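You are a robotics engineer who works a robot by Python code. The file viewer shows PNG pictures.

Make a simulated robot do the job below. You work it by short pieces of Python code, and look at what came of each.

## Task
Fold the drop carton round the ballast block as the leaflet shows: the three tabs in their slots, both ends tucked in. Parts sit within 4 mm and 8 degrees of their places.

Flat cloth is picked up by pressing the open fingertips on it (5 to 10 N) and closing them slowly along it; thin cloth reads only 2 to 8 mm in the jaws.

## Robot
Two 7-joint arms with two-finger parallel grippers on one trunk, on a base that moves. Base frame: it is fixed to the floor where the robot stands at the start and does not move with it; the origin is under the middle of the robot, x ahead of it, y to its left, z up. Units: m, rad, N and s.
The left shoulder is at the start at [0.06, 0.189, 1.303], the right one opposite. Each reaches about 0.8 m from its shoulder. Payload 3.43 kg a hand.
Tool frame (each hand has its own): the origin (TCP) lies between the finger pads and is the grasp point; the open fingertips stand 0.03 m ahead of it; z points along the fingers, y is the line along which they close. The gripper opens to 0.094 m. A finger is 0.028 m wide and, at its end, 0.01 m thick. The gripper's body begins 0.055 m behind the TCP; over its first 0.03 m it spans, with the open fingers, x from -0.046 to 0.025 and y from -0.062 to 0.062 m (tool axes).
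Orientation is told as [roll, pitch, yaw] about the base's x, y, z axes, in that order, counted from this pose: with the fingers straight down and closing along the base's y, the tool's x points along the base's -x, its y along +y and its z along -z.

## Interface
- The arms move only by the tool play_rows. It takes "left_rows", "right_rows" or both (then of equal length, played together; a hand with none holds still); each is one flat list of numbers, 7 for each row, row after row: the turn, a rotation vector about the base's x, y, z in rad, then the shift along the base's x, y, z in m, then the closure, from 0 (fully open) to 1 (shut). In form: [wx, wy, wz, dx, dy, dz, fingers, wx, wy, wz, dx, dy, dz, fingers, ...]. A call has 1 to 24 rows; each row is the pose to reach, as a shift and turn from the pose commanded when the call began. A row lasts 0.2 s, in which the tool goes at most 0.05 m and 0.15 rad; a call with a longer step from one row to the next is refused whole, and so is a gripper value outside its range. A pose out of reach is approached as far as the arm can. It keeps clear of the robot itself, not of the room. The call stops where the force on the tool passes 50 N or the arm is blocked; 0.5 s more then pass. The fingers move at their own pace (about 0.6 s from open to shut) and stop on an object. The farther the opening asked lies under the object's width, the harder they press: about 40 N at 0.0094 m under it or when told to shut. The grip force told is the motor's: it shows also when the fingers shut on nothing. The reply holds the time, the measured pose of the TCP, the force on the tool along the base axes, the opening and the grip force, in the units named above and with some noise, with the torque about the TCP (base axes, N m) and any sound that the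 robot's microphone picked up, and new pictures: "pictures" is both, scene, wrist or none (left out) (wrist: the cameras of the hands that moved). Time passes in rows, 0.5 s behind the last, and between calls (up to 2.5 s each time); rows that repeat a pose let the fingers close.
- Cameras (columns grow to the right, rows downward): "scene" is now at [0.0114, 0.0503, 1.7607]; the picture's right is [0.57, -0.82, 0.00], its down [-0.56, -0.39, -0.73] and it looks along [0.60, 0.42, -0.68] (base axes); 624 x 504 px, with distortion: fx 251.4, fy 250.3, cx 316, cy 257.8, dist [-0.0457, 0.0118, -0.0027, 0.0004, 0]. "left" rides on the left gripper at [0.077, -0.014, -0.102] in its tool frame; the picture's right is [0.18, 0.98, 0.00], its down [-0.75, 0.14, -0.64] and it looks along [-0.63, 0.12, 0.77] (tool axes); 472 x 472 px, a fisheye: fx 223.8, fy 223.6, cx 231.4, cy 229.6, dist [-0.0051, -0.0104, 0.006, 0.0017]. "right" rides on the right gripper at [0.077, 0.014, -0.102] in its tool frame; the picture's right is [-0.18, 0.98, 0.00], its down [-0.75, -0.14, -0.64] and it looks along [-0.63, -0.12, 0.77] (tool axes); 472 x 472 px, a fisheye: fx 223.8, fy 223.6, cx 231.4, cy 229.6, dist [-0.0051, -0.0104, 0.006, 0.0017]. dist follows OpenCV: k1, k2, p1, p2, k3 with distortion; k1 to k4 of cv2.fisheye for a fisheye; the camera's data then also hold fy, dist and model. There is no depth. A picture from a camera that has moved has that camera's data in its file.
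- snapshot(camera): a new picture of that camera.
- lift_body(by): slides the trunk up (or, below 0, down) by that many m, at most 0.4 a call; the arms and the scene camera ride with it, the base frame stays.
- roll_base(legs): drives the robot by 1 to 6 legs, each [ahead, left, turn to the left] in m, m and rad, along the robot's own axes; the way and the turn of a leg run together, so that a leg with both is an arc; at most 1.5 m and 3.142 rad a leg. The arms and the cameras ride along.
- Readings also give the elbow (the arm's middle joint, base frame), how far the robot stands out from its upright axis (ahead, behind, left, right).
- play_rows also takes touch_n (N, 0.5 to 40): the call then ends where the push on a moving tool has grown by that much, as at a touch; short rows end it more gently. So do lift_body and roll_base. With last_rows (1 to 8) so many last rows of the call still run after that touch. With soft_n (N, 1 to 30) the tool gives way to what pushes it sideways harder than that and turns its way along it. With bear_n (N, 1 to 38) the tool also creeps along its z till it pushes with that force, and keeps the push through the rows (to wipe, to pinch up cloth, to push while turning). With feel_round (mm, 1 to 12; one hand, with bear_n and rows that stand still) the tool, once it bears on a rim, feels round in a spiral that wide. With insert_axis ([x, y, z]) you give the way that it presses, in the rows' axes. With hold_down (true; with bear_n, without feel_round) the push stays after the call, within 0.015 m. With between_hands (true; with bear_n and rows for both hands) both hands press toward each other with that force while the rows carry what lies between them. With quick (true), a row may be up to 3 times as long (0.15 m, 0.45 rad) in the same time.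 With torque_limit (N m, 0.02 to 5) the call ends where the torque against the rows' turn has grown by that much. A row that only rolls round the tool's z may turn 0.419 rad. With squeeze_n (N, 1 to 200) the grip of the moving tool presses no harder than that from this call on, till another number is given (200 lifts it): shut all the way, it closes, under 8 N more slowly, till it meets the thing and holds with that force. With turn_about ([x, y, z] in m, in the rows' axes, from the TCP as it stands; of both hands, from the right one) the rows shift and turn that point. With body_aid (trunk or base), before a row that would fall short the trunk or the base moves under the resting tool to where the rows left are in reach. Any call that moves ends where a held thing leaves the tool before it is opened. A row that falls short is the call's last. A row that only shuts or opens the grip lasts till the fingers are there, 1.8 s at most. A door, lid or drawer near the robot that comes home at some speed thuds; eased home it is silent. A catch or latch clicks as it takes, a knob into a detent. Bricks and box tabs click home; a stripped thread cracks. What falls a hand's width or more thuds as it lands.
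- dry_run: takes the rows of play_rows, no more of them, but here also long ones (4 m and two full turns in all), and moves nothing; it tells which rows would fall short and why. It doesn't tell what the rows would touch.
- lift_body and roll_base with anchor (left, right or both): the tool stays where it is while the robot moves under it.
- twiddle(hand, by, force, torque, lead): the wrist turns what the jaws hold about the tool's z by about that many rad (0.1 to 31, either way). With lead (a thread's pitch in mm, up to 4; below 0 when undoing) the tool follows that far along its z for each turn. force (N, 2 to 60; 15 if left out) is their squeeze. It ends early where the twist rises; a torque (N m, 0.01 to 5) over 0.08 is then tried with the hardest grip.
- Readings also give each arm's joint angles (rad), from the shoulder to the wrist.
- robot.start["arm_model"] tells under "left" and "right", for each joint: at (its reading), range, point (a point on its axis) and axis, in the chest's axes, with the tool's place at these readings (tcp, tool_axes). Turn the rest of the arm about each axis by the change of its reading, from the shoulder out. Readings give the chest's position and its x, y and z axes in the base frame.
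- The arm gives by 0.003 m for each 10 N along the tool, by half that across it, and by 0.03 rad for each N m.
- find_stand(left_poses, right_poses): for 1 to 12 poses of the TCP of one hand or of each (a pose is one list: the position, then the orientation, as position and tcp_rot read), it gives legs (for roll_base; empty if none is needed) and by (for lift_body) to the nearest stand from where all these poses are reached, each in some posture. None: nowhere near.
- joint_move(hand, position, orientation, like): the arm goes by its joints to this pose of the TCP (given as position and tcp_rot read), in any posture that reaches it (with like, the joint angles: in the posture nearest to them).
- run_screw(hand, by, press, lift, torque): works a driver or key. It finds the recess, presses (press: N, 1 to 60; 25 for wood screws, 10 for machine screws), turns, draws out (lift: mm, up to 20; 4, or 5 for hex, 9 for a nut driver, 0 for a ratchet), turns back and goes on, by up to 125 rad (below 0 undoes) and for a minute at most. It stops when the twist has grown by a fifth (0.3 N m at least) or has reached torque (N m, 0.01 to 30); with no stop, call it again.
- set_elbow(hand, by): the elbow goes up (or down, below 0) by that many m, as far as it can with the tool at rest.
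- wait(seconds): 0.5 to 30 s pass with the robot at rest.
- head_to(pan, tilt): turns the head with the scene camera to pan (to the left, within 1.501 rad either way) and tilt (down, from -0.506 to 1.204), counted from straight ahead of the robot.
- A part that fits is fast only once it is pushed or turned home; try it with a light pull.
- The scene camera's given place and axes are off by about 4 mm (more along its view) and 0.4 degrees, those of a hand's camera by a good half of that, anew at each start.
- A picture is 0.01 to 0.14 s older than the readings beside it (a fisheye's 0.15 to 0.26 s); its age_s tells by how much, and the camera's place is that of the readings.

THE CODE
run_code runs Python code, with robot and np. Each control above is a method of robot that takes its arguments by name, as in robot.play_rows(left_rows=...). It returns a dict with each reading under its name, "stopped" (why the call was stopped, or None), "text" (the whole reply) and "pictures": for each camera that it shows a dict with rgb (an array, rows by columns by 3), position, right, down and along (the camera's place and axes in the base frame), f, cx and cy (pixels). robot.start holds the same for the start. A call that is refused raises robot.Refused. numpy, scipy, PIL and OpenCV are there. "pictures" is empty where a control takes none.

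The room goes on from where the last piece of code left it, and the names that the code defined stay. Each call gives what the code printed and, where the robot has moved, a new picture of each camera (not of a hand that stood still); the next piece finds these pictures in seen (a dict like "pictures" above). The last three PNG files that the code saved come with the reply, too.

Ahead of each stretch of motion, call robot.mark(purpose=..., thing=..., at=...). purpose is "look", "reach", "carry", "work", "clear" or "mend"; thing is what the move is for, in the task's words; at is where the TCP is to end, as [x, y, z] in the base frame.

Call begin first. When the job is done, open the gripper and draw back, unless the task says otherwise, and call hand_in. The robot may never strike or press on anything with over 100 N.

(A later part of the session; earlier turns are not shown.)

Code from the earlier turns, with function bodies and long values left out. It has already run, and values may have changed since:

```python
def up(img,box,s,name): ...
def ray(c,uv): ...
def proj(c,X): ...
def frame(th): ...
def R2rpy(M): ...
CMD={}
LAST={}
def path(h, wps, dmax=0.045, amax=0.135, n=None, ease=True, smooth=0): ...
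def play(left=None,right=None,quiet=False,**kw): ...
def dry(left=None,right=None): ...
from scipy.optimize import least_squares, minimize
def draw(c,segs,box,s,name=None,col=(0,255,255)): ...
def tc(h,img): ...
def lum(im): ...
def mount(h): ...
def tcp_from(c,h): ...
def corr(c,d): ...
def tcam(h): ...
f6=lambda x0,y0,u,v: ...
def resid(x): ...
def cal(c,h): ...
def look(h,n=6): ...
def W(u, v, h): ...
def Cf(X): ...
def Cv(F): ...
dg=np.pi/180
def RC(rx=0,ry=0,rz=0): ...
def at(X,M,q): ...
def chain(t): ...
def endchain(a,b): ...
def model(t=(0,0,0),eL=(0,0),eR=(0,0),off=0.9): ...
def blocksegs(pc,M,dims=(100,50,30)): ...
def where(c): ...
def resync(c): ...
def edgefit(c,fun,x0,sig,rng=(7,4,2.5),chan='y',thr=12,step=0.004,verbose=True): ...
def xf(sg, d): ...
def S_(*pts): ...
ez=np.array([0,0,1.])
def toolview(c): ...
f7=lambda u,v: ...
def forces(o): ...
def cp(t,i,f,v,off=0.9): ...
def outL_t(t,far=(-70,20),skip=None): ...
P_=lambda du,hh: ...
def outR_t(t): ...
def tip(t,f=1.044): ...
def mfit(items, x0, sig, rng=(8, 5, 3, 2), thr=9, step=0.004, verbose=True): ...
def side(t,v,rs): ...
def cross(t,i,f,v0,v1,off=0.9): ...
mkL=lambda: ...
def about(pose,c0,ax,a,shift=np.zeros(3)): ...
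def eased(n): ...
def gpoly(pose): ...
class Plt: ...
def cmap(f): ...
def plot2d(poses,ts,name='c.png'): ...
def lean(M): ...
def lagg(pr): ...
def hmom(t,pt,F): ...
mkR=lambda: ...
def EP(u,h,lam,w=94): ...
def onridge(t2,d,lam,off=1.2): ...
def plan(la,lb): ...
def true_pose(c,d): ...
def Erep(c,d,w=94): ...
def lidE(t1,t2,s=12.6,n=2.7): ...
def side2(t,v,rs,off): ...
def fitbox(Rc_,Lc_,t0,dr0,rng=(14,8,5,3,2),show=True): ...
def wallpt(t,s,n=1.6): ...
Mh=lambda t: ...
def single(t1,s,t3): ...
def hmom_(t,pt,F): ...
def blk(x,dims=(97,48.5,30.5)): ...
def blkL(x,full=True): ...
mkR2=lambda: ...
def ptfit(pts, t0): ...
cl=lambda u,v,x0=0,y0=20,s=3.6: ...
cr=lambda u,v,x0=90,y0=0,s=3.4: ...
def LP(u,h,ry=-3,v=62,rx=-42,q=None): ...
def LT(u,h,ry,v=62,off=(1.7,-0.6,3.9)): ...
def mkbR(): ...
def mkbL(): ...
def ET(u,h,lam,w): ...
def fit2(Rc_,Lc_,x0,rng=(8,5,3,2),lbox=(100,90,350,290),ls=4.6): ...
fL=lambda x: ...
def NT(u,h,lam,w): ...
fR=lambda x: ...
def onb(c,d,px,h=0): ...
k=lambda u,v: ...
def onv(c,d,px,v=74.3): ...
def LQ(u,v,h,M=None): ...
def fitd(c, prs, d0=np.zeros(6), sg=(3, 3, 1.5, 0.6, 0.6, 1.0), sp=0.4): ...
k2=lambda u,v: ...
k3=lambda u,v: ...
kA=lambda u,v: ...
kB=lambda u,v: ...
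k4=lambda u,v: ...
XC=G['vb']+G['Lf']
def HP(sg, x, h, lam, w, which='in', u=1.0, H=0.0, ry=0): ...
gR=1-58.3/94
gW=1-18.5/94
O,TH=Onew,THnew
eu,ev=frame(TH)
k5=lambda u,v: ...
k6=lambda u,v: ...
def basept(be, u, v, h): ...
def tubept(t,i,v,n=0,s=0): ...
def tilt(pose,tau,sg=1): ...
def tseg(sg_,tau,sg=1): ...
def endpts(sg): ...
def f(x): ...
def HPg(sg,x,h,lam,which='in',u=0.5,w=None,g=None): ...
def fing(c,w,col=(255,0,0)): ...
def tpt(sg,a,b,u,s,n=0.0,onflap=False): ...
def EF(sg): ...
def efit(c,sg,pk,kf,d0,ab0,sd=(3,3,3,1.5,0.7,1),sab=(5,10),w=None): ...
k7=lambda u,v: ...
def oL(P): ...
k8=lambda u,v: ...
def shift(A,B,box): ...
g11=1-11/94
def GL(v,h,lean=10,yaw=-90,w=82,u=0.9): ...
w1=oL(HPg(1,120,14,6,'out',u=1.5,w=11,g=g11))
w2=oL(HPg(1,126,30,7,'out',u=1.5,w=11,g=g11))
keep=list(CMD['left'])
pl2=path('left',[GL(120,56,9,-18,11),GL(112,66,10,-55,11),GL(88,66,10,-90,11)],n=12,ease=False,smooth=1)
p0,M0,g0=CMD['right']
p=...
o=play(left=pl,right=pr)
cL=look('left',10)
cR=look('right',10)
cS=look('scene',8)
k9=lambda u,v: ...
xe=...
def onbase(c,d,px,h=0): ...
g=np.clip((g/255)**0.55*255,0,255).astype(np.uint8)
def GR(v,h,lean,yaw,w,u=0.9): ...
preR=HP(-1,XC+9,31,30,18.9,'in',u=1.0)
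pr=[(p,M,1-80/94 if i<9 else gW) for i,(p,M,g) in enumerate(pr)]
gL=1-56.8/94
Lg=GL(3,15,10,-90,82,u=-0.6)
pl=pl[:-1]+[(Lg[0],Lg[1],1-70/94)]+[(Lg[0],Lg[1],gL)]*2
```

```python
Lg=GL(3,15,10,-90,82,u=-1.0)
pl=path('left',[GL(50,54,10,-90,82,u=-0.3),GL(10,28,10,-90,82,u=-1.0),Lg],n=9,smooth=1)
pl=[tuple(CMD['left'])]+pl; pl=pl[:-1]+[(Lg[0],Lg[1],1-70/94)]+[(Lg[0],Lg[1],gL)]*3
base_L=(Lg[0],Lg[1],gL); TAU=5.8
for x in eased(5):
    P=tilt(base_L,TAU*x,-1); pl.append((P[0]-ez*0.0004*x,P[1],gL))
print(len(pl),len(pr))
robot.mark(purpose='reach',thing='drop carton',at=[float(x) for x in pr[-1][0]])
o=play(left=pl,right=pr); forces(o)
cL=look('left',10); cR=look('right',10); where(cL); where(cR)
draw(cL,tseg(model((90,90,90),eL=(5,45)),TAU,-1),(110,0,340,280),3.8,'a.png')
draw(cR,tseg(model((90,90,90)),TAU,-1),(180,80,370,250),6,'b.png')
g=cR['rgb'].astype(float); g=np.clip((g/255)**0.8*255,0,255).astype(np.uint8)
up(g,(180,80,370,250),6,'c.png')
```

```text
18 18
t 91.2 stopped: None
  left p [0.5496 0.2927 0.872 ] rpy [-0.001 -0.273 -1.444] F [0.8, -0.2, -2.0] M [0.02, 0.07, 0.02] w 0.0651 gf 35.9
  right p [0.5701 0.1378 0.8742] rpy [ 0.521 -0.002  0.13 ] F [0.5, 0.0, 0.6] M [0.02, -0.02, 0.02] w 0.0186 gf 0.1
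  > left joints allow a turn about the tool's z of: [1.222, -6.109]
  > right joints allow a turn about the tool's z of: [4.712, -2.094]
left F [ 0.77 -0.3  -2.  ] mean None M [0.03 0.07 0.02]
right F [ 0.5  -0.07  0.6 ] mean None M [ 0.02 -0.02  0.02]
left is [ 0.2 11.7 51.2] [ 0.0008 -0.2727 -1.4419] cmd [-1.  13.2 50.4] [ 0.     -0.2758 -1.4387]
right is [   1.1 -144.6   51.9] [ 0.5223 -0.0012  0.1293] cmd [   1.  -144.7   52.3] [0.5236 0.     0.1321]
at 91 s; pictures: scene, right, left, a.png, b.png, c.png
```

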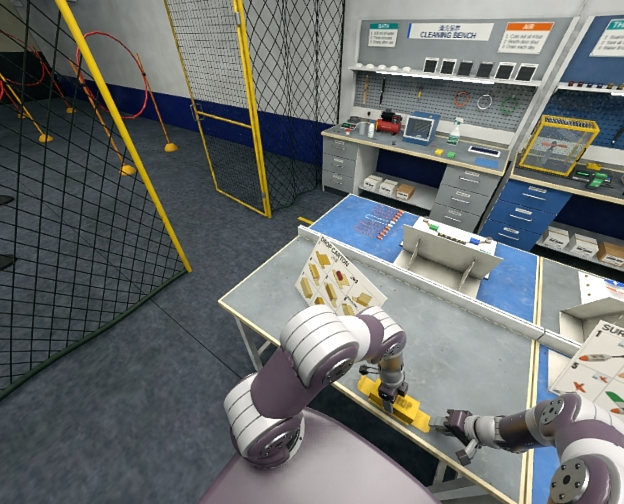

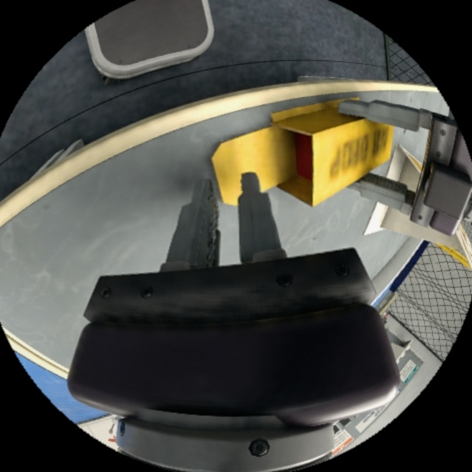

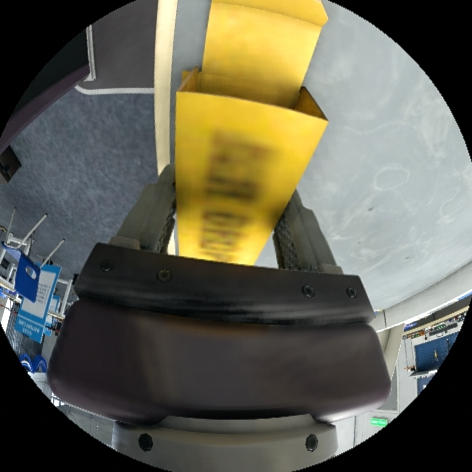

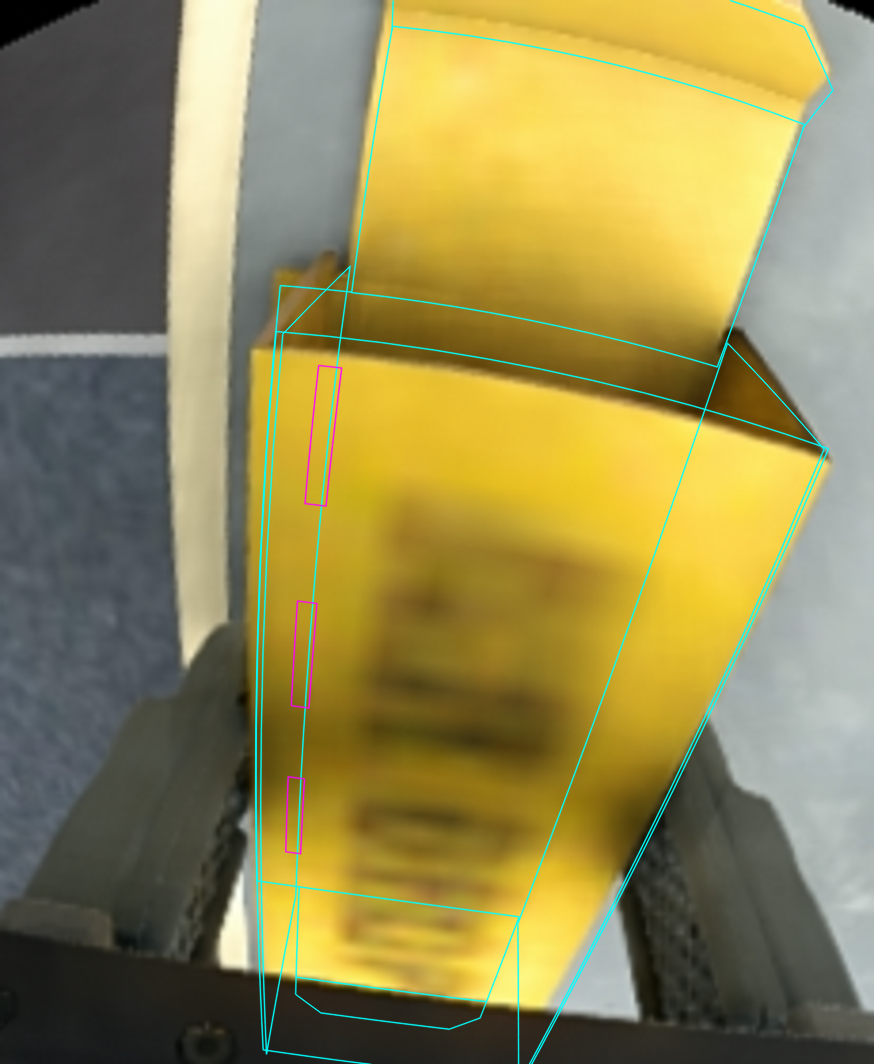

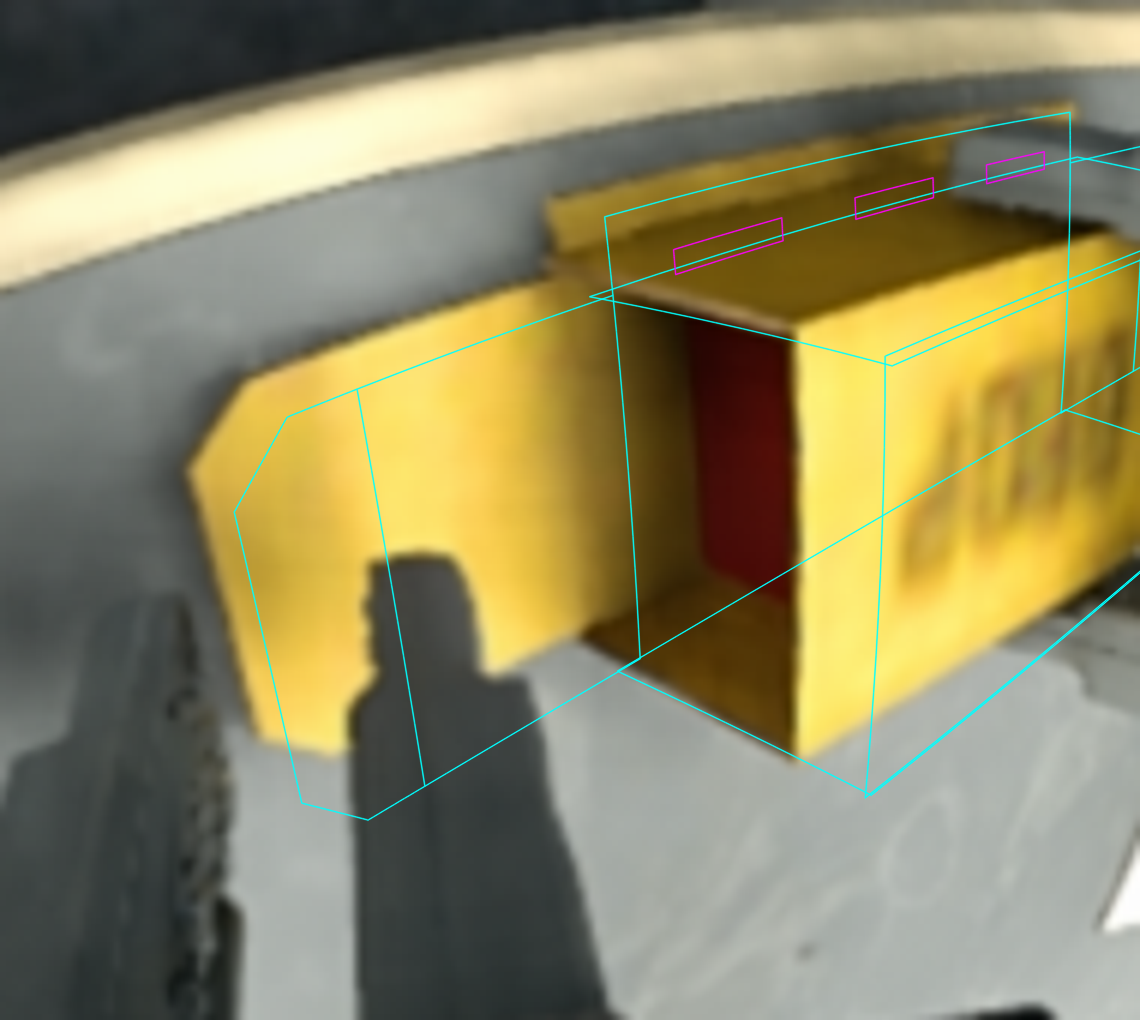

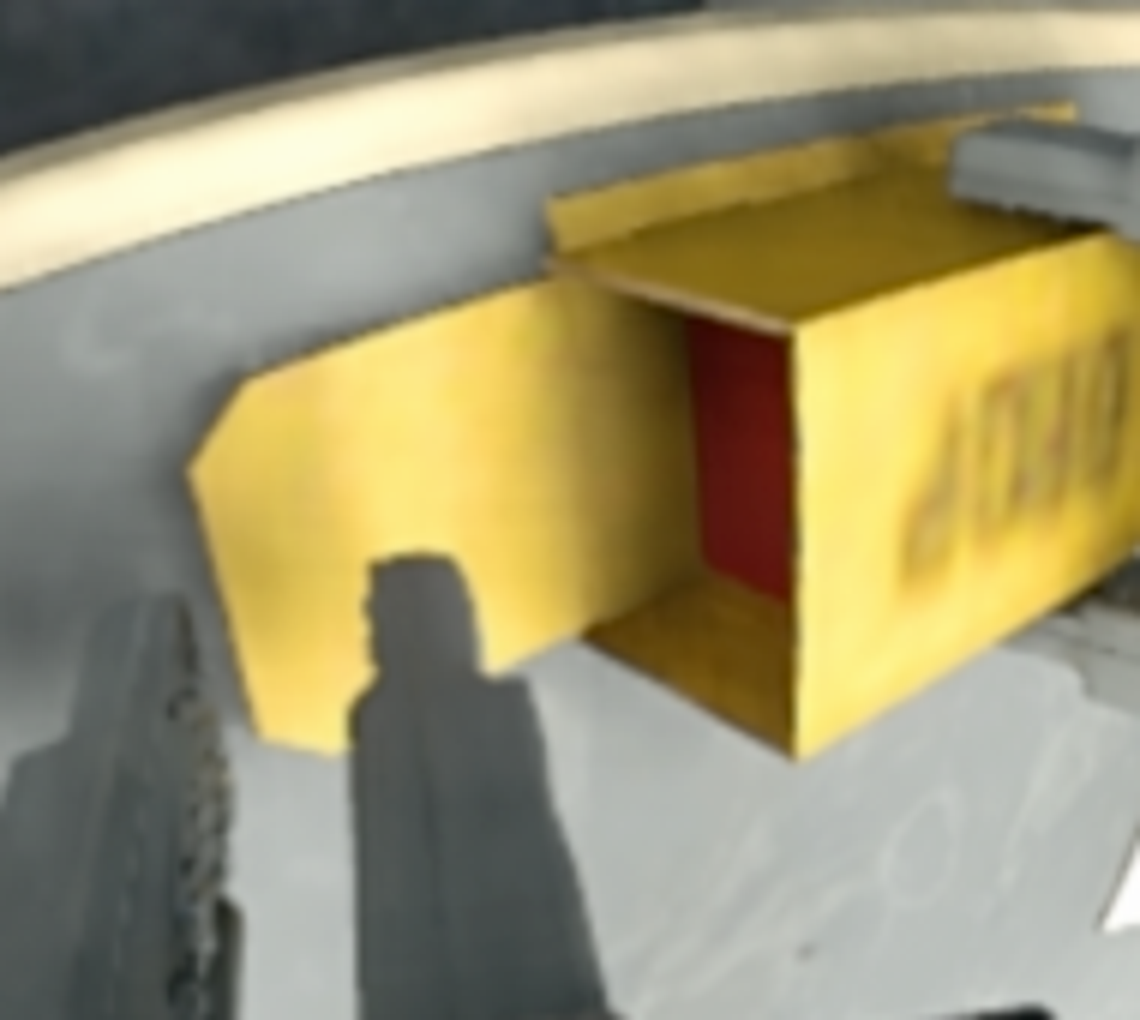

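```python
k10=lambda u,v:cl(u,v,180,80,6)
xe=efit(cR,-1,dict(lipN=(546,201),lipF=(1075,103),foot=(548,266),ridge=(793,331),back=(796,764),hinge=(582,637),t1=(246,382),t2=(188,470),t3=(260,740),t4=(330,758)),k10,[0,0,5,-3,0,0],[0,0],sd=(4,4,4,3,1,2),sab=(1.5,1.5))
for P in [(1,-131.2,-1.9),(1,-70,-2),(1,72,-2),(-37.8,70,-2),(30,74,-2)]: print(P,Cf(xf([(W(*P),W(*P))],xe[:6])[0][0]).round(1))
print('block',onbase(cR,xe[:6],[k10(688,322),k10(696,450),k10(703,555)]))
k11=lambda u,v:cl(u,v,110,0,3.8)
xl=efit(cL,1,dict(lipN=(274,270),foot=(328,252),ridge=(252,348),back=(831,461),hinge=(735,326),c2=(806,104),t4=(831,70)),k11,[0,0,5,-3,0,0],[2,46],sd=(4,4,4,3,1,2),sab=(3,3))
draw(cR,xf(model((90,90,90)),xe[:6])+fing(cR,18.6),(180,80,370,250),6,'b.png')
```

```text
d [-0.8  4.7 -0.  -0.6 -0.1  0.7] a,b [ 1.8 -0. ] sd [0.6 1.4] res [ 1.6  0.1 -0.  -0.2 -1.1  0.   0.2 -0.7 -0.3  0.1 -0.2  0.3 -0.6  0.7  0.5  0.1  0.2 -0.4 -0.3 -0. ]
hinge [65.5 -0.2] crease [107.7   1.5] tip [126.5   1.2] lid edge low [69.2 44.8]
back,in,out,outback [array([112.9,  35.5]), array([121.6,  30.5]), array([137.7,  21.2]), array([146.4,  16.3])] u 1.2
(1, -131.2, -1.9) [   1.9 -126.5   -0.6]
(1, -70, -2) [  1.1 -65.3  -1.3]
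(1, 72, -2) [-0.7 76.7 -2.7]
(-37.8, 70, -2) [-39.5  74.2  -2.8]
(30, 74, -2) [28.2 79.1 -2.7]
block [[-14.1 -47.5]
 [  7.4 -47.8]
 [ 26.4 -47.5]]
d [-0.7  2.8  0.9 -0.7  0.2  0.5] a,b [ 4.1 45.4] sd [0.9 1.9] res [-0.5  0.3  0.6 -0.5 -0.1  0.1 -0.  -0.2  0.3  0.3 -0.9 -0.   0.6  0.1]
hinge [73.  -0.9] crease [115.2   1.6] tip [128.3  15. ] lid edge low [77.7 44. ]
back,in,out,outback [array([ 3.8, 22.3]), array([ 3.7, 22.3]), array([ 3.5, 22.4]), array([ 3.5, 22.4])] u 0.2
at 91 s; pictures: b.png
```

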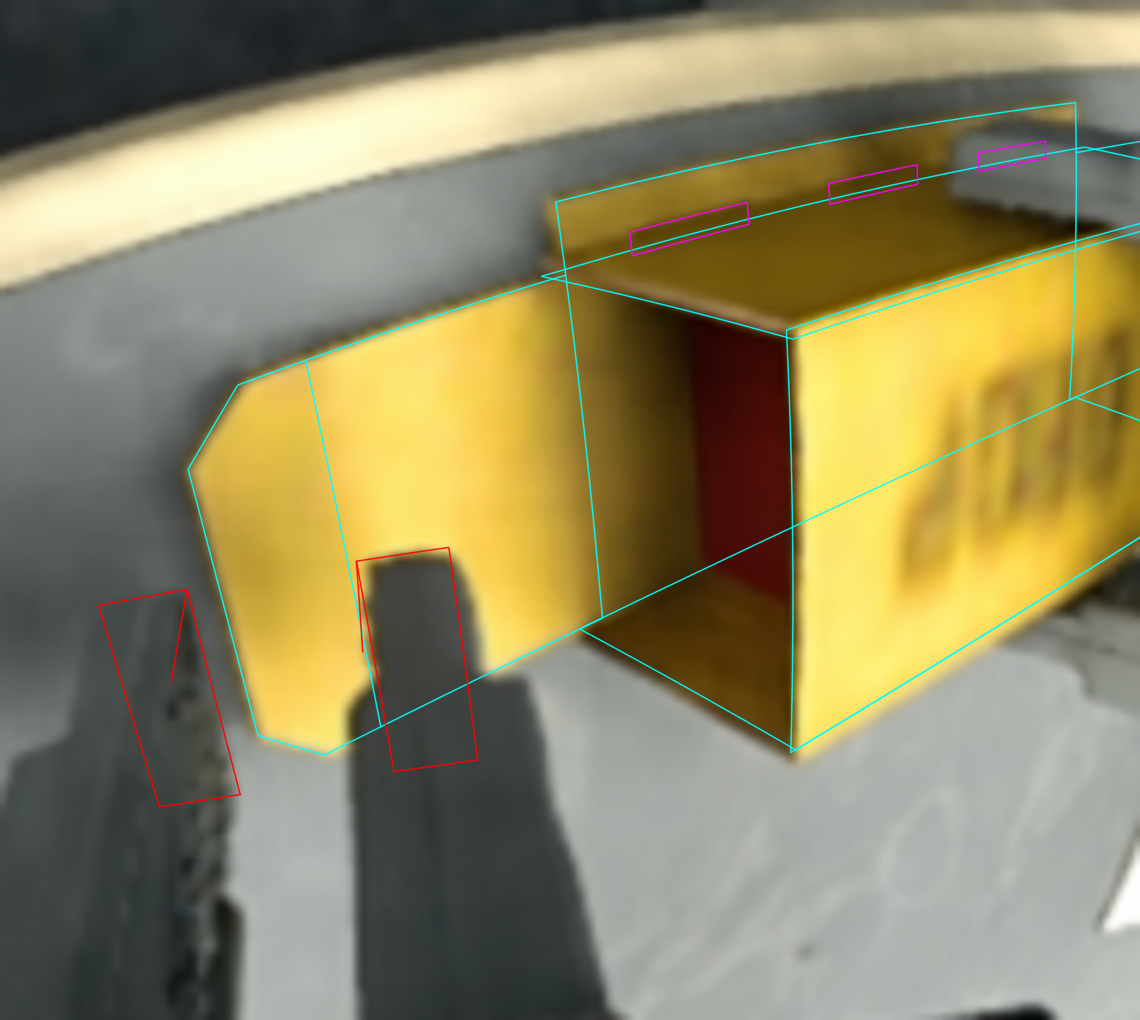

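```python
def fingbox(p,M,w,col=(255,0,0),L=50):
    fs=[]
    for y in(-w/2,w/2):
        P=[p+M@np.array(q)*1e-3 for q in[(14,y,30-L),(14,y,30),(-14,y,30),(-14,y,30-L)]]
        fs+=[(a,b,col) for a,b in zip(P,P[1:])]
    return fs
p,M=tcp_from(cL['raw'],'left')
g=dict(cR); g['rgb']=np.clip((cR['rgb'].astype(float)/255)**0.7*255,0,255).astype(np.uint8)
draw(g,fingbox(p+ev*0.002,M,65.1),(310,85,450,225),8,'a.png')
g=dict(cL); g['rgb']=np.clip((cL['rgb'].astype(float)/255)**0.6*255,0,255).astype(np.uint8)
draw(g,fingbox(p,M,65.1),(120,140,340,280),5.2,'b.png')
print(o['text'][:700])
```

```text
time: 91.2
left_position: [0.5496, 0.2927, 0.872]
left_tcp_rot: [-0.001, -0.273, -1.444]
left_force: [0.8, -0.2, -2.0]
left_moment: [0.02, 0.07, 0.02]
left_width: 0.0651
left_gripper_force: 35.9
left_joint angles: [-0.379, 0.747, 1.236, 0.859, 0.925, 0.318, -2.084]
left_elbow: [0.429, 0.3762, 1.3178]
right_position: [0.5701, 0.1378, 0.8742]
right_tcp_rot: [0.521, -0.002, 0.13]
right_force: [0.5, 0.0, 0.6]
right_moment: [0.02, -0.02, 0.02]
right_width: 0.0186
right_gripper_force: 0.1
right_joint angles: [0.202, 0.866, 1.044, 1.077, 1.133, 0.571, -1.293]
right_elbow: [0.5053, 0.0435, 1.3152]
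left joints allow a turn about the tool's z of: [1.222, -6.109]
right joints allow a turn about the too
at 91 s; pictures: a.png, b.png
```

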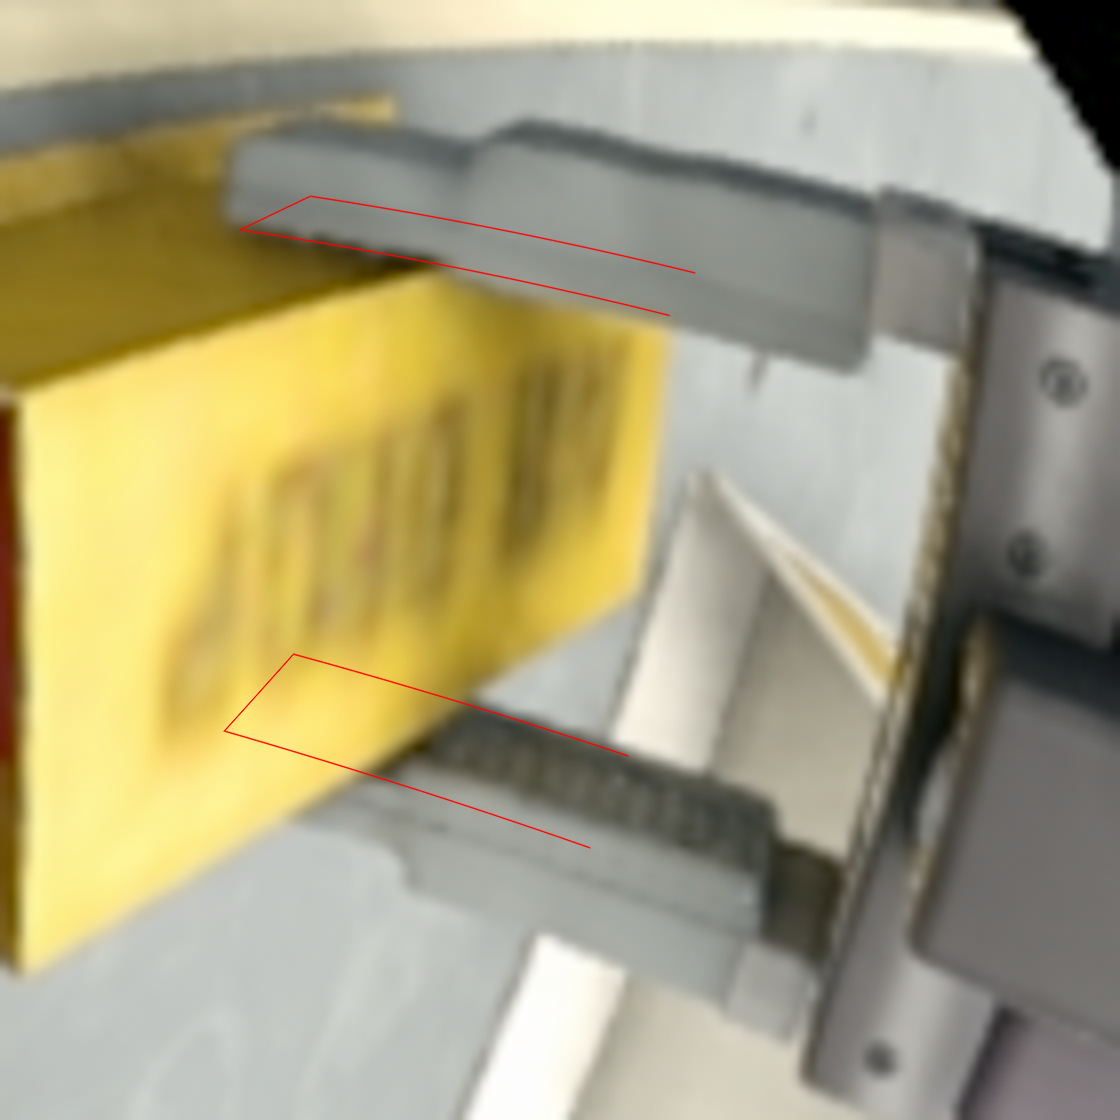

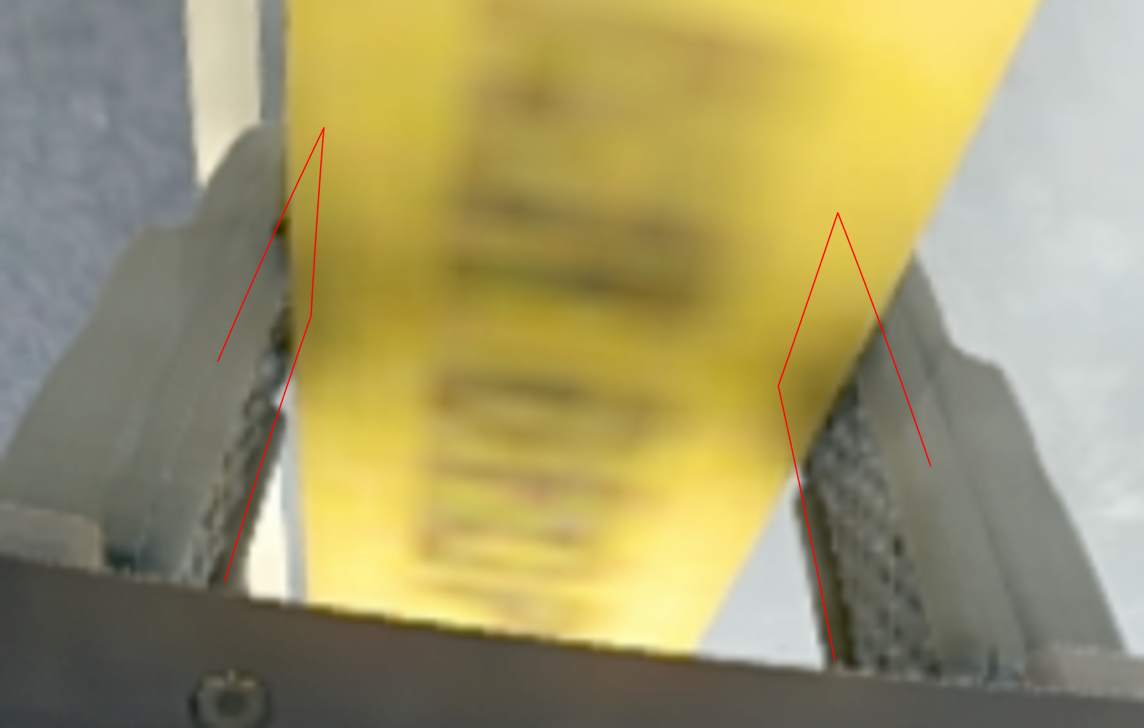

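```python
O=W(-0.7,3.8,0)[:2]; TH=TH+0.6*dg; eu,ev=frame(TH)
p0,M0,_=CMD['left']; gL=1-57.3/94; gO=1-70/94
pl=[(p0-ez*0.0003,M0,gO),(p0+ez*0.0048,M0,gO),(p0+ez*0.0048,M0,gL)]
base_L=pl[-1]; TAU=5.6
for x in eased(4):
    P=tilt(base_L,TAU*x,-1); pl.append((P[0]-ez*0.0004*x,P[1],gL))
robot.mark(purpose='mend',thing='drop carton',at=[float(x) for x in pl[-1][0]])
o=play(left=pl); forces(o)
cL=look('left',10); cR=look('right',10); where(cL); where(cR)
draw(cR,tseg(model((90,90,90)),TAU,-1),(180,80,370,250),6,'b.png')
g=cR['rgb'].astype(float); g=np.clip((g/255)**0.8*255,0,255).astype(np.uint8)
up(g,(180,80,370,250),6,'c.png')
```

```text
t 93.5 stopped: None
  left p [0.5469 0.2992 0.8832] rpy [ 0.001 -0.375 -1.444] F [0.6, -1.8, -1.7] M [0.1, 0.05, 0.01] w 0.0615 gf 17.3
  > left joints allow a turn about the tool's z of: [0.873, -6.109]
left F [ 0.34 -1.87 -1.7 ] mean None M [0.11 0.04 0.01]
right F [-0.41 -0.04 -0.1 ] mean None M [0.03 0.04 0.04]
left is [-1.5 14.2 59.9] [-0.0003 -0.3757 -1.4421] cmd [-0.2 15.3 60.6] [ 0.0011 -0.3735 -1.439 ]
right is [   0.2 -148.7   51.7] [ 0.5228 -0.001   0.1292] cmd [   0.1 -148.5   52.3] [0.5236 0.     0.1321]
at 94 s; pictures: scene, left, b.png, c.png
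```

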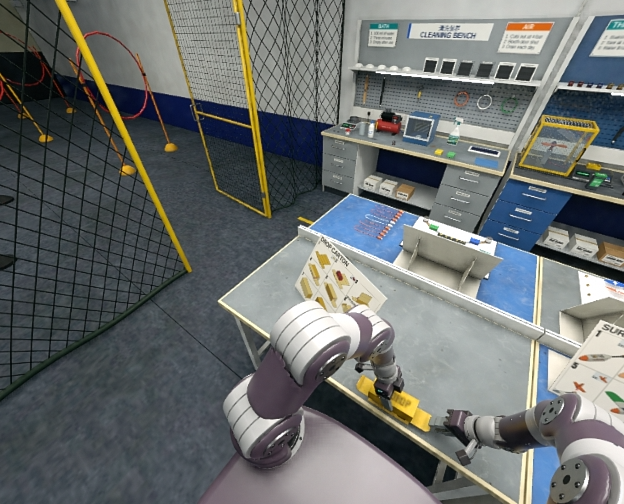

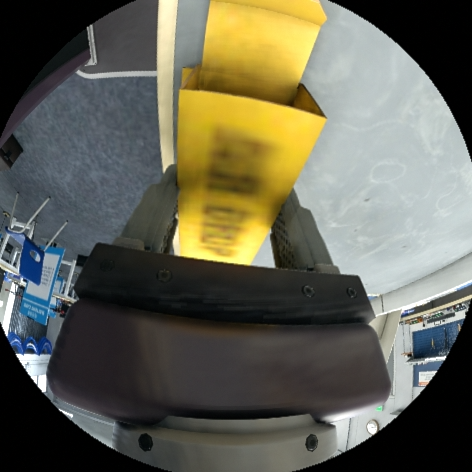

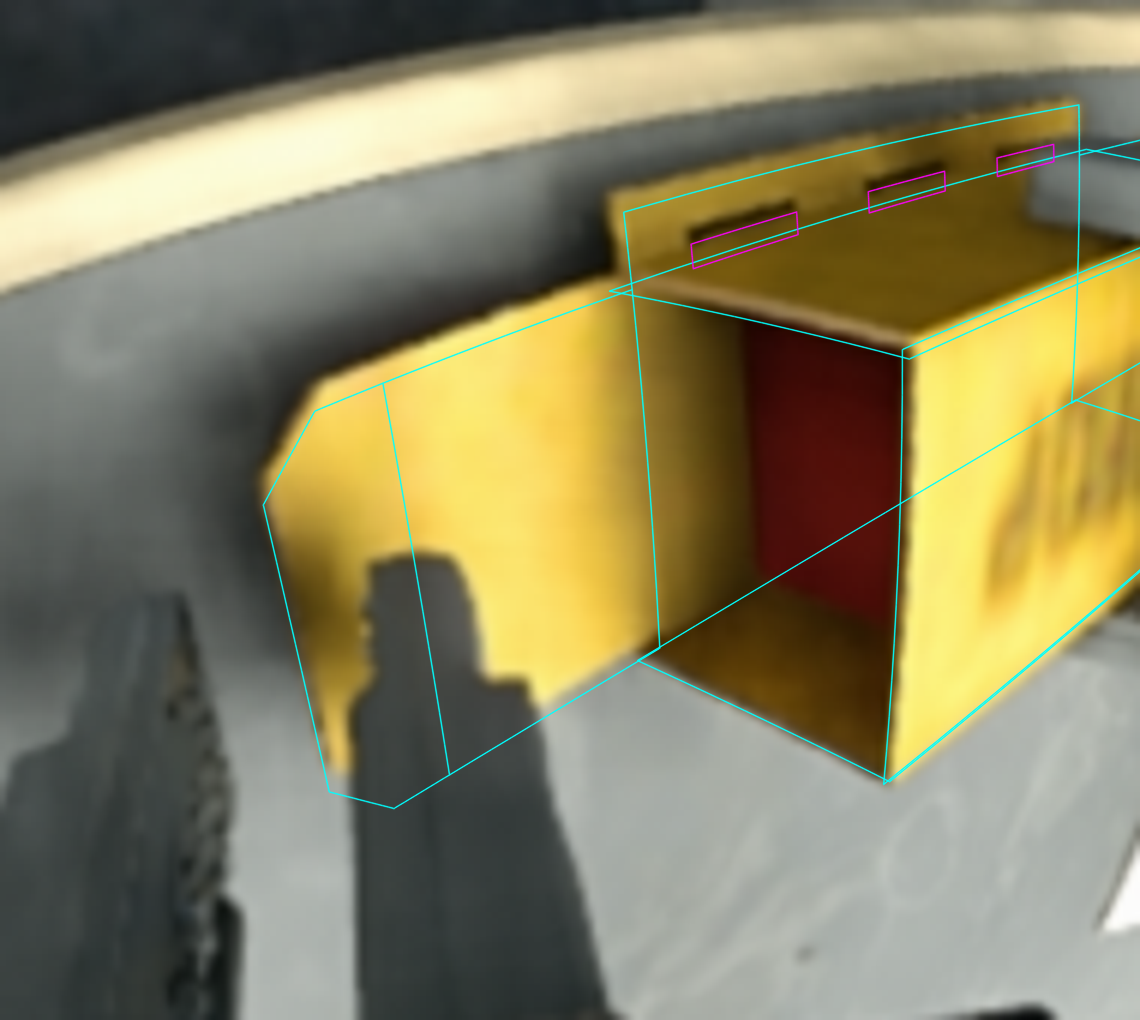

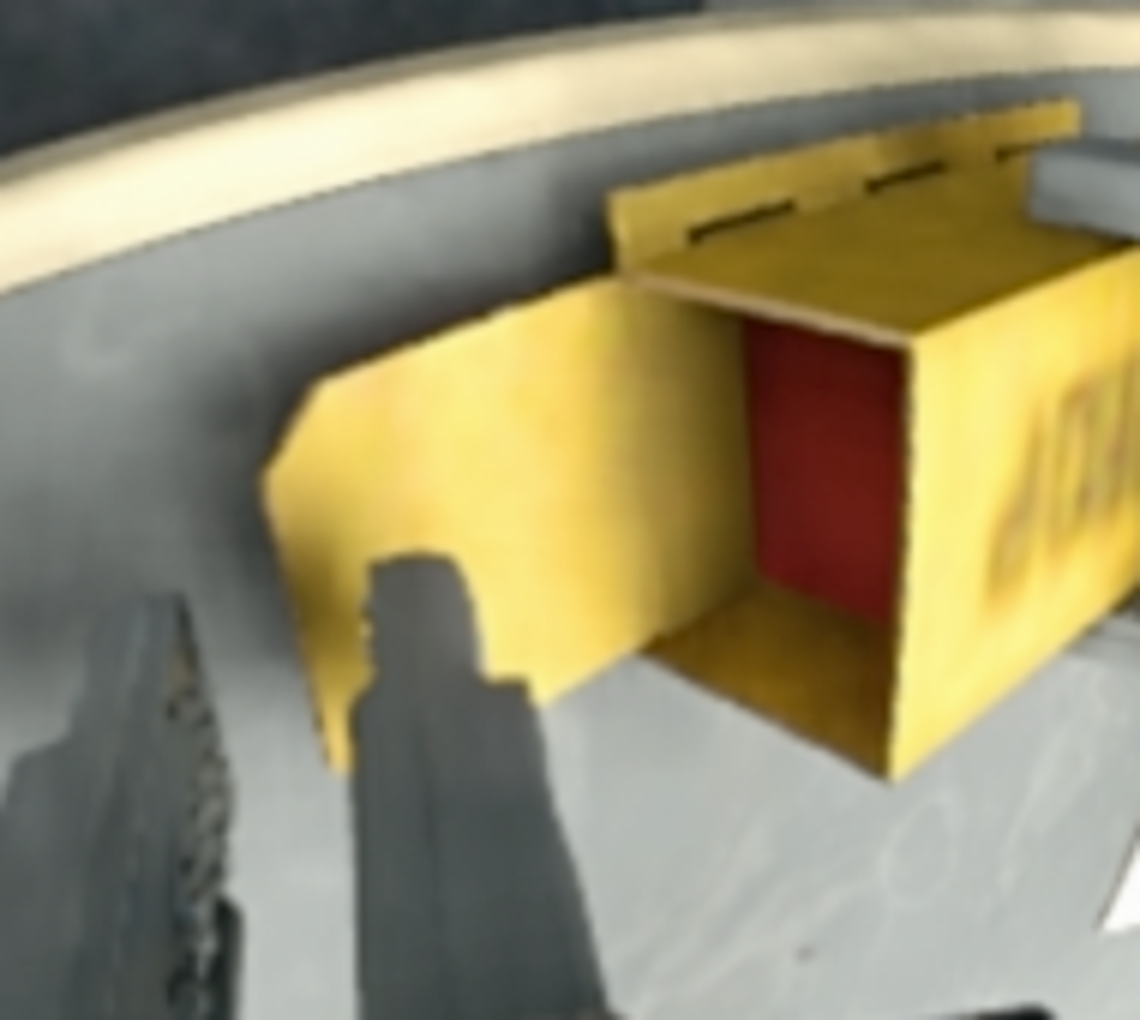

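```python
obs=[(lambda x:basept(x[6],-37.8,-70.2,0),k10(608,194)),(lambda x:basept(x[6],-37.8,70.2,0),k10(1078,100)),
 (lambda x:basept(x[6],-30.3,-57.5,0),k10(688,232)),(lambda x:basept(x[6],-30.3,-32.5,0),k10(795,202)),
 (lambda x:basept(x[6],*tpt(-1,x[7],0,-27,9.7,0.5)),k10(316,383)),(lambda x:basept(x[6],*tpt(-1,x[7],0,-19,18.7)),k10(263,480)),(lambda x:basept(x[6],*tpt(-1,x[7],0,21,18.7)),k10(330,770)),
 (lambda x:(31.3,-74.5,-0.5),k10(640,652)),(lambda x:(32,-74.5,45.2),k10(890,783)),(lambda x:(-29.4,-74.5,45.7),k10(910,344)),(lambda x:(-29.4,-74.5,0.5),k10(622,275))]
def f(x): return np.r_[np.concatenate([(proj(cR,xf([(W(*g_(x)),)*2],x[:6])[0][0])[0]-px)/0.4 for g_,px in obs]),(x[:6]-[0,0,7,-5.6,0,0])/np.array([4,4,4,2,1,2]),(x[7]-1.5)/1.5]
so=least_squares(f,np.r_[0,0,7,-5.6,0,0,3,1]); x=so.x; print(x.round(1)); print((so.fun[:-7]*0.4).round(1))
T=lambda P:Cf(xf([(W(*P),)*2],x[:6])[0][0]).round(1)
for nm,P in (('tip',basept(x[6],*tpt(-1,x[7],0,1,18.7,-1))),('tip front',basept(x[6],*tpt(-1,x[7],0,-13,18.7,-1))),('crease top',basept(x[6],*tpt(-1,x[7],0,1,0,1))),('lipL',basept(x[6],-37.8,70,-2)),('backL',(30.5,74,-2)),('hingeR',basept(x[6],1,-70.2,-0.9))): print(nm,T(P))
p,M=tcp_from(cR['raw'],'right'); w=18.6
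print([Cf(p+M@np.array([0,-y,30])*1e-3).round(1) for y in(-w/2,w/2,w/2+10)])
xr_=x.copy()
```

```text
[-0.7  3.3  7.2 -4.3  0.9 -0.1  3.   1.7]
[ 1.   0.7  0.3 -0.  -0.7  0.1 -0.7  0.1 -0.4  0.9 -0.1 -0.2  0.5 -0.5  0.3  0.5 -1.   0.3  0.8 -0.7 -0.3 -1.1]
tip [  -0.  -127.6   15.3]
tip front [ -14.  -127.6   14.8]
crease top [  -0.  -108.8   15.4]
lipL [-38.3  72.8  -3. ]
backL [29.9 76.9 -0.8]
hingeR [  0.1 -66.8  10. ]
[array([   0.5, -125.7,   30.3]), array([   0.3, -141.8,   21. ]), array([   0.2, -150.4,   16.1])]
at 94 s; pictures: none, as the robot has not moved
```

```python
p,M=tcp_from(cR['raw'],'right'); offRr=CMD['right'][0]-p; print(Cf(CMD['right'][0])-Cf(p))
def oR(P): return (P[0]+offRr,P[1],P[2])
w_=18.6
pr=path('right',[oR(HPg(-1,130.8,11.3,30,'out',u=0.5)),oR(HPg(-1,105.7,15.0,30,u=0.5))],n=5,smooth=1)
pr+=[oR(HPg(-1,105.5-1.2*x,14.9,30-31*x,u=0.5)) for x in eased(6)]
dry(right=pr)
robot.mark(purpose='work',thing='drop carton',at=[float(x) for x in pr[-1][0]])
o=play(right=pr); forces(o)
cR=look('right',10); where(cR)
draw(cR,xf(model((90,90,90),eR=(2,35)),xr_[:6]),(160,95,350,265),6,'b.png')
g=cR['rgb'].astype(float); g=np.clip((g/255)**0.8*255,0,255).astype(np.uint8)
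up(g,(160,95,350,265),6,'c.png')
```

```text
[-0.0453  0.1969  0.5719]
every row is in reach
t 96.1 stopped: None
  right p [0.5642 0.1726 0.8675] rpy [-0.016  0.003  0.137] F [-0.1, -2.7, 1.1] M [-0.04, -0.06, -0.06] w 0.0189 gf 0.4
  > right joints allow a turn about the tool's z of: [5.585, -3.142]
left F [ 1.19  1.95 -1.6 ] mean None M [0.28 0.02 0.04]
right F [-0.48 -2.66  1.1 ] mean None M [-0.05 -0.05 -0.06]
right is [  -0.7 -113.    44.2] [-0.0178  0.0029  0.1381] cmd [   0.5 -112.9   45.6] [-0.0175  0.      0.1426]
at 96 s; pictures: scene, right, b.png, c.png
```

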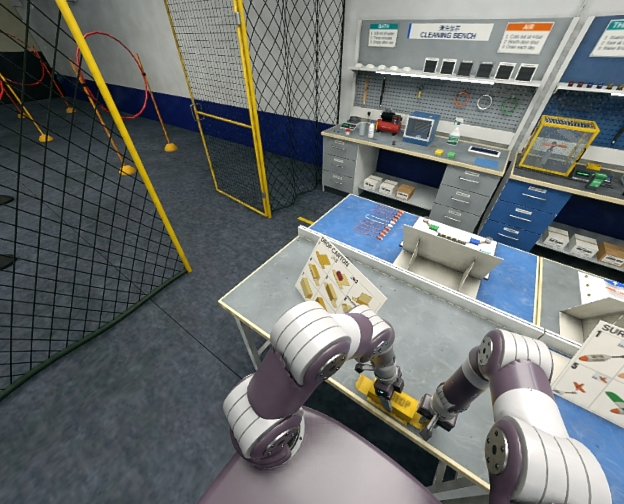

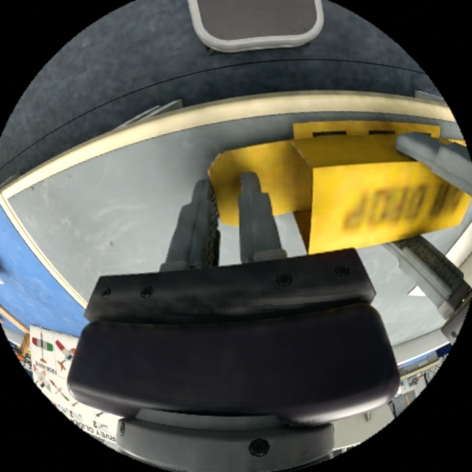

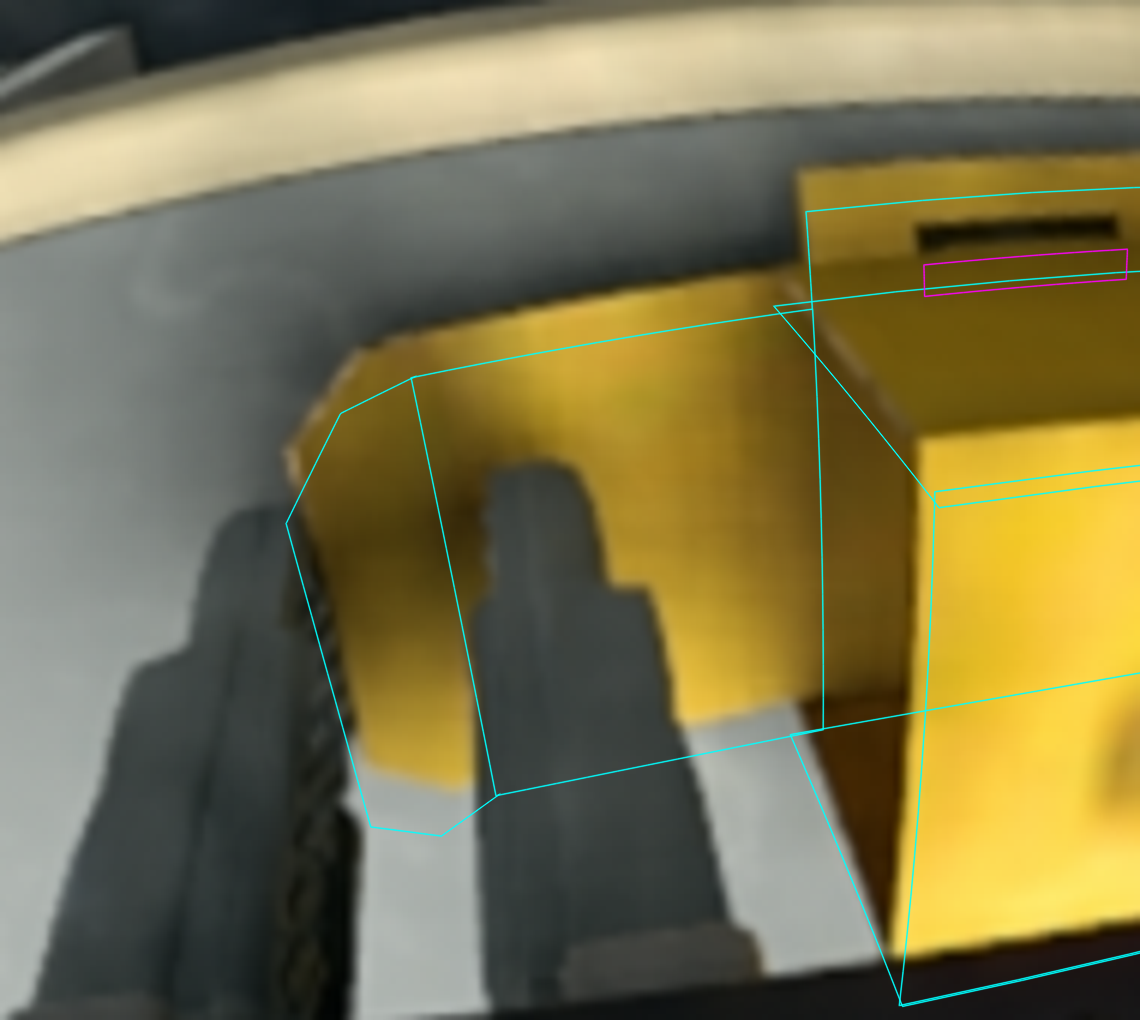

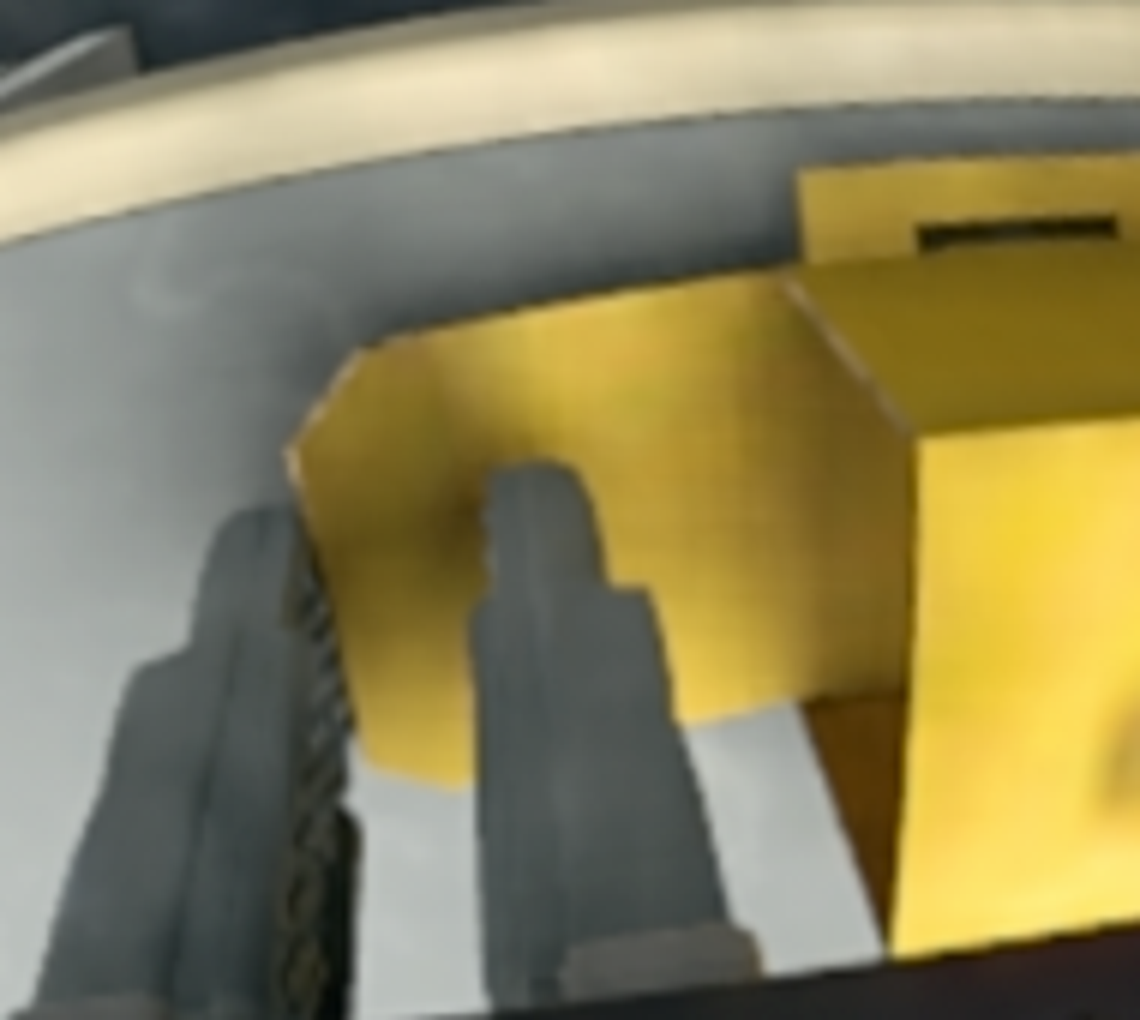

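```python
k12=lambda u,v:cl(u,v,160,95,6)
def hfit(c,sg,pk,kf,x0,sd):
    fn=dict(lipN=lambda x:basept(x[6],-37.8,sg*70.2,0),lipF=lambda x:basept(x[6],-37.8,-sg*70.2,0),s1=lambda x:basept(x[6],-30.3,sg*57.5,0),s2=lambda x:basept(x[6],-30.3,sg*32.5,0),
      t1=lambda x:basept(x[6],*tpt(sg,x[7],x[8],-27,9.7,0.5)),t2=lambda x:basept(x[6],*tpt(sg,x[7],x[8],-19,18.7)),t3=lambda x:basept(x[6],*tpt(sg,x[7],x[8],21,18.7)),t4=lambda x:basept(x[6],*tpt(sg,x[7],x[8],29,9.7,0.5)),
      hinge=lambda x:(31.3,sg*74.5,-0.5),back=lambda x:(32,sg*74.5,45.2),ridge=lambda x:(-29.4,sg*74.5,45.7),foot=lambda x:(-29.4,sg*74.5,0.5),ridgeF=lambda x:(-29.4,-sg*74.5,45.7))
    x0=np.array(x0,float)
    def f(x): return np.r_[np.concatenate([(proj(c,xf([(W(*fn[n](x)),)*2],x[:6])[0][0])[0]-kf(*px))/0.4 for n,px in pk.items()]),(x-x0)/np.array(sd)]
    so=least_squares(f,x0); x=so.x; print(x.round(1),'res',(so.fun[:-9]*0.4).round(1))
    T=lambda P:Cf(xf([(W(*P),)*2],x[:6])[0][0]).round(1)
    for nm,P in (('tip',basept(x[6],*tpt(sg,x[7],x[8],1,18.7,-1))),('crease',basept(x[6],*tpt(sg,x[7],x[8],1,0,0))),('hinge',basept(x[6],1,sg*70.2,-0.9)),('lip far',basept(x[6],-37.8,-sg*70,-2)),('back far',(30.5,-sg*74,-2))): print(nm,T(P))
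    p,M=tcp_from(c['raw'],c['h']); w=LAST['o'][c['h']+'_width']*1e3
    print([Cf(p+M@np.array([0,sg*y,30])*1e-3).round(1) for y in(-w/2,w/2)]); return x
xr_=hfit(cR,-1,dict(lipN=(798,172),s1=(915,225),s2=(1117,214),foot=(780,275),ridge=(917,437),hinge=(800,703),t1=(357,349),t2=(288,452),t3=(365,765),t4=(458,792)),k12,[-2,3,7,-4,0.9,0,3,2,35],[4,4,3,2,1,2,3,5,20])
cL0=cL; cL=look('left',10); where(cL)
for nm,bx in(('back corner',(310,105,335,130)),('ridge',(172,80,195,102)),('print',(210,130,280,220)),('lip',(175,58,210,80))): print(nm,shift(cL0['rgb'],cL['rgb'],bx))
k11=lambda u,v:cl(u,v,110,0,3.8)
up(cL['rgb'],(110,0,340,280),3.8,'a.png')
```

```text
[-2.3  6.3  5.1 -1.1  0.6  0.1  5.2  9.2 15.4] res [ 0.3 -0.1 -0.1  0.3 -0.8  0.2  0.4 -2.1 -0.1  0.4  0.4  0.8 -0.3  1.   0.4 -0.3  0.8 -0.2 -1.1  0. ]
tip [  -2.  -122.9   17.7]
crease [  -1.5 -105.6   10.5]
hinge [ -1.  -64.    2.9]
lip far [-40.  76.  -4.]
back far [28.  80.3  1.3]
[array([  -0.7, -104. ,   14.1]), array([  -0.8, -122.9,   14.4])]
left is [-1.1 15.7 62.3] [ 0.0005 -0.3696 -1.4377] cmd [-0.2 15.3 60.6] [ 0.0011 -0.3735 -1.439 ]
back corner [3.04 3.95]
ridge [1.14 2.53]
print [-0.39  0.84]
lip [ 0.83 -4.11]
at 96 s; pictures: a.png
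```

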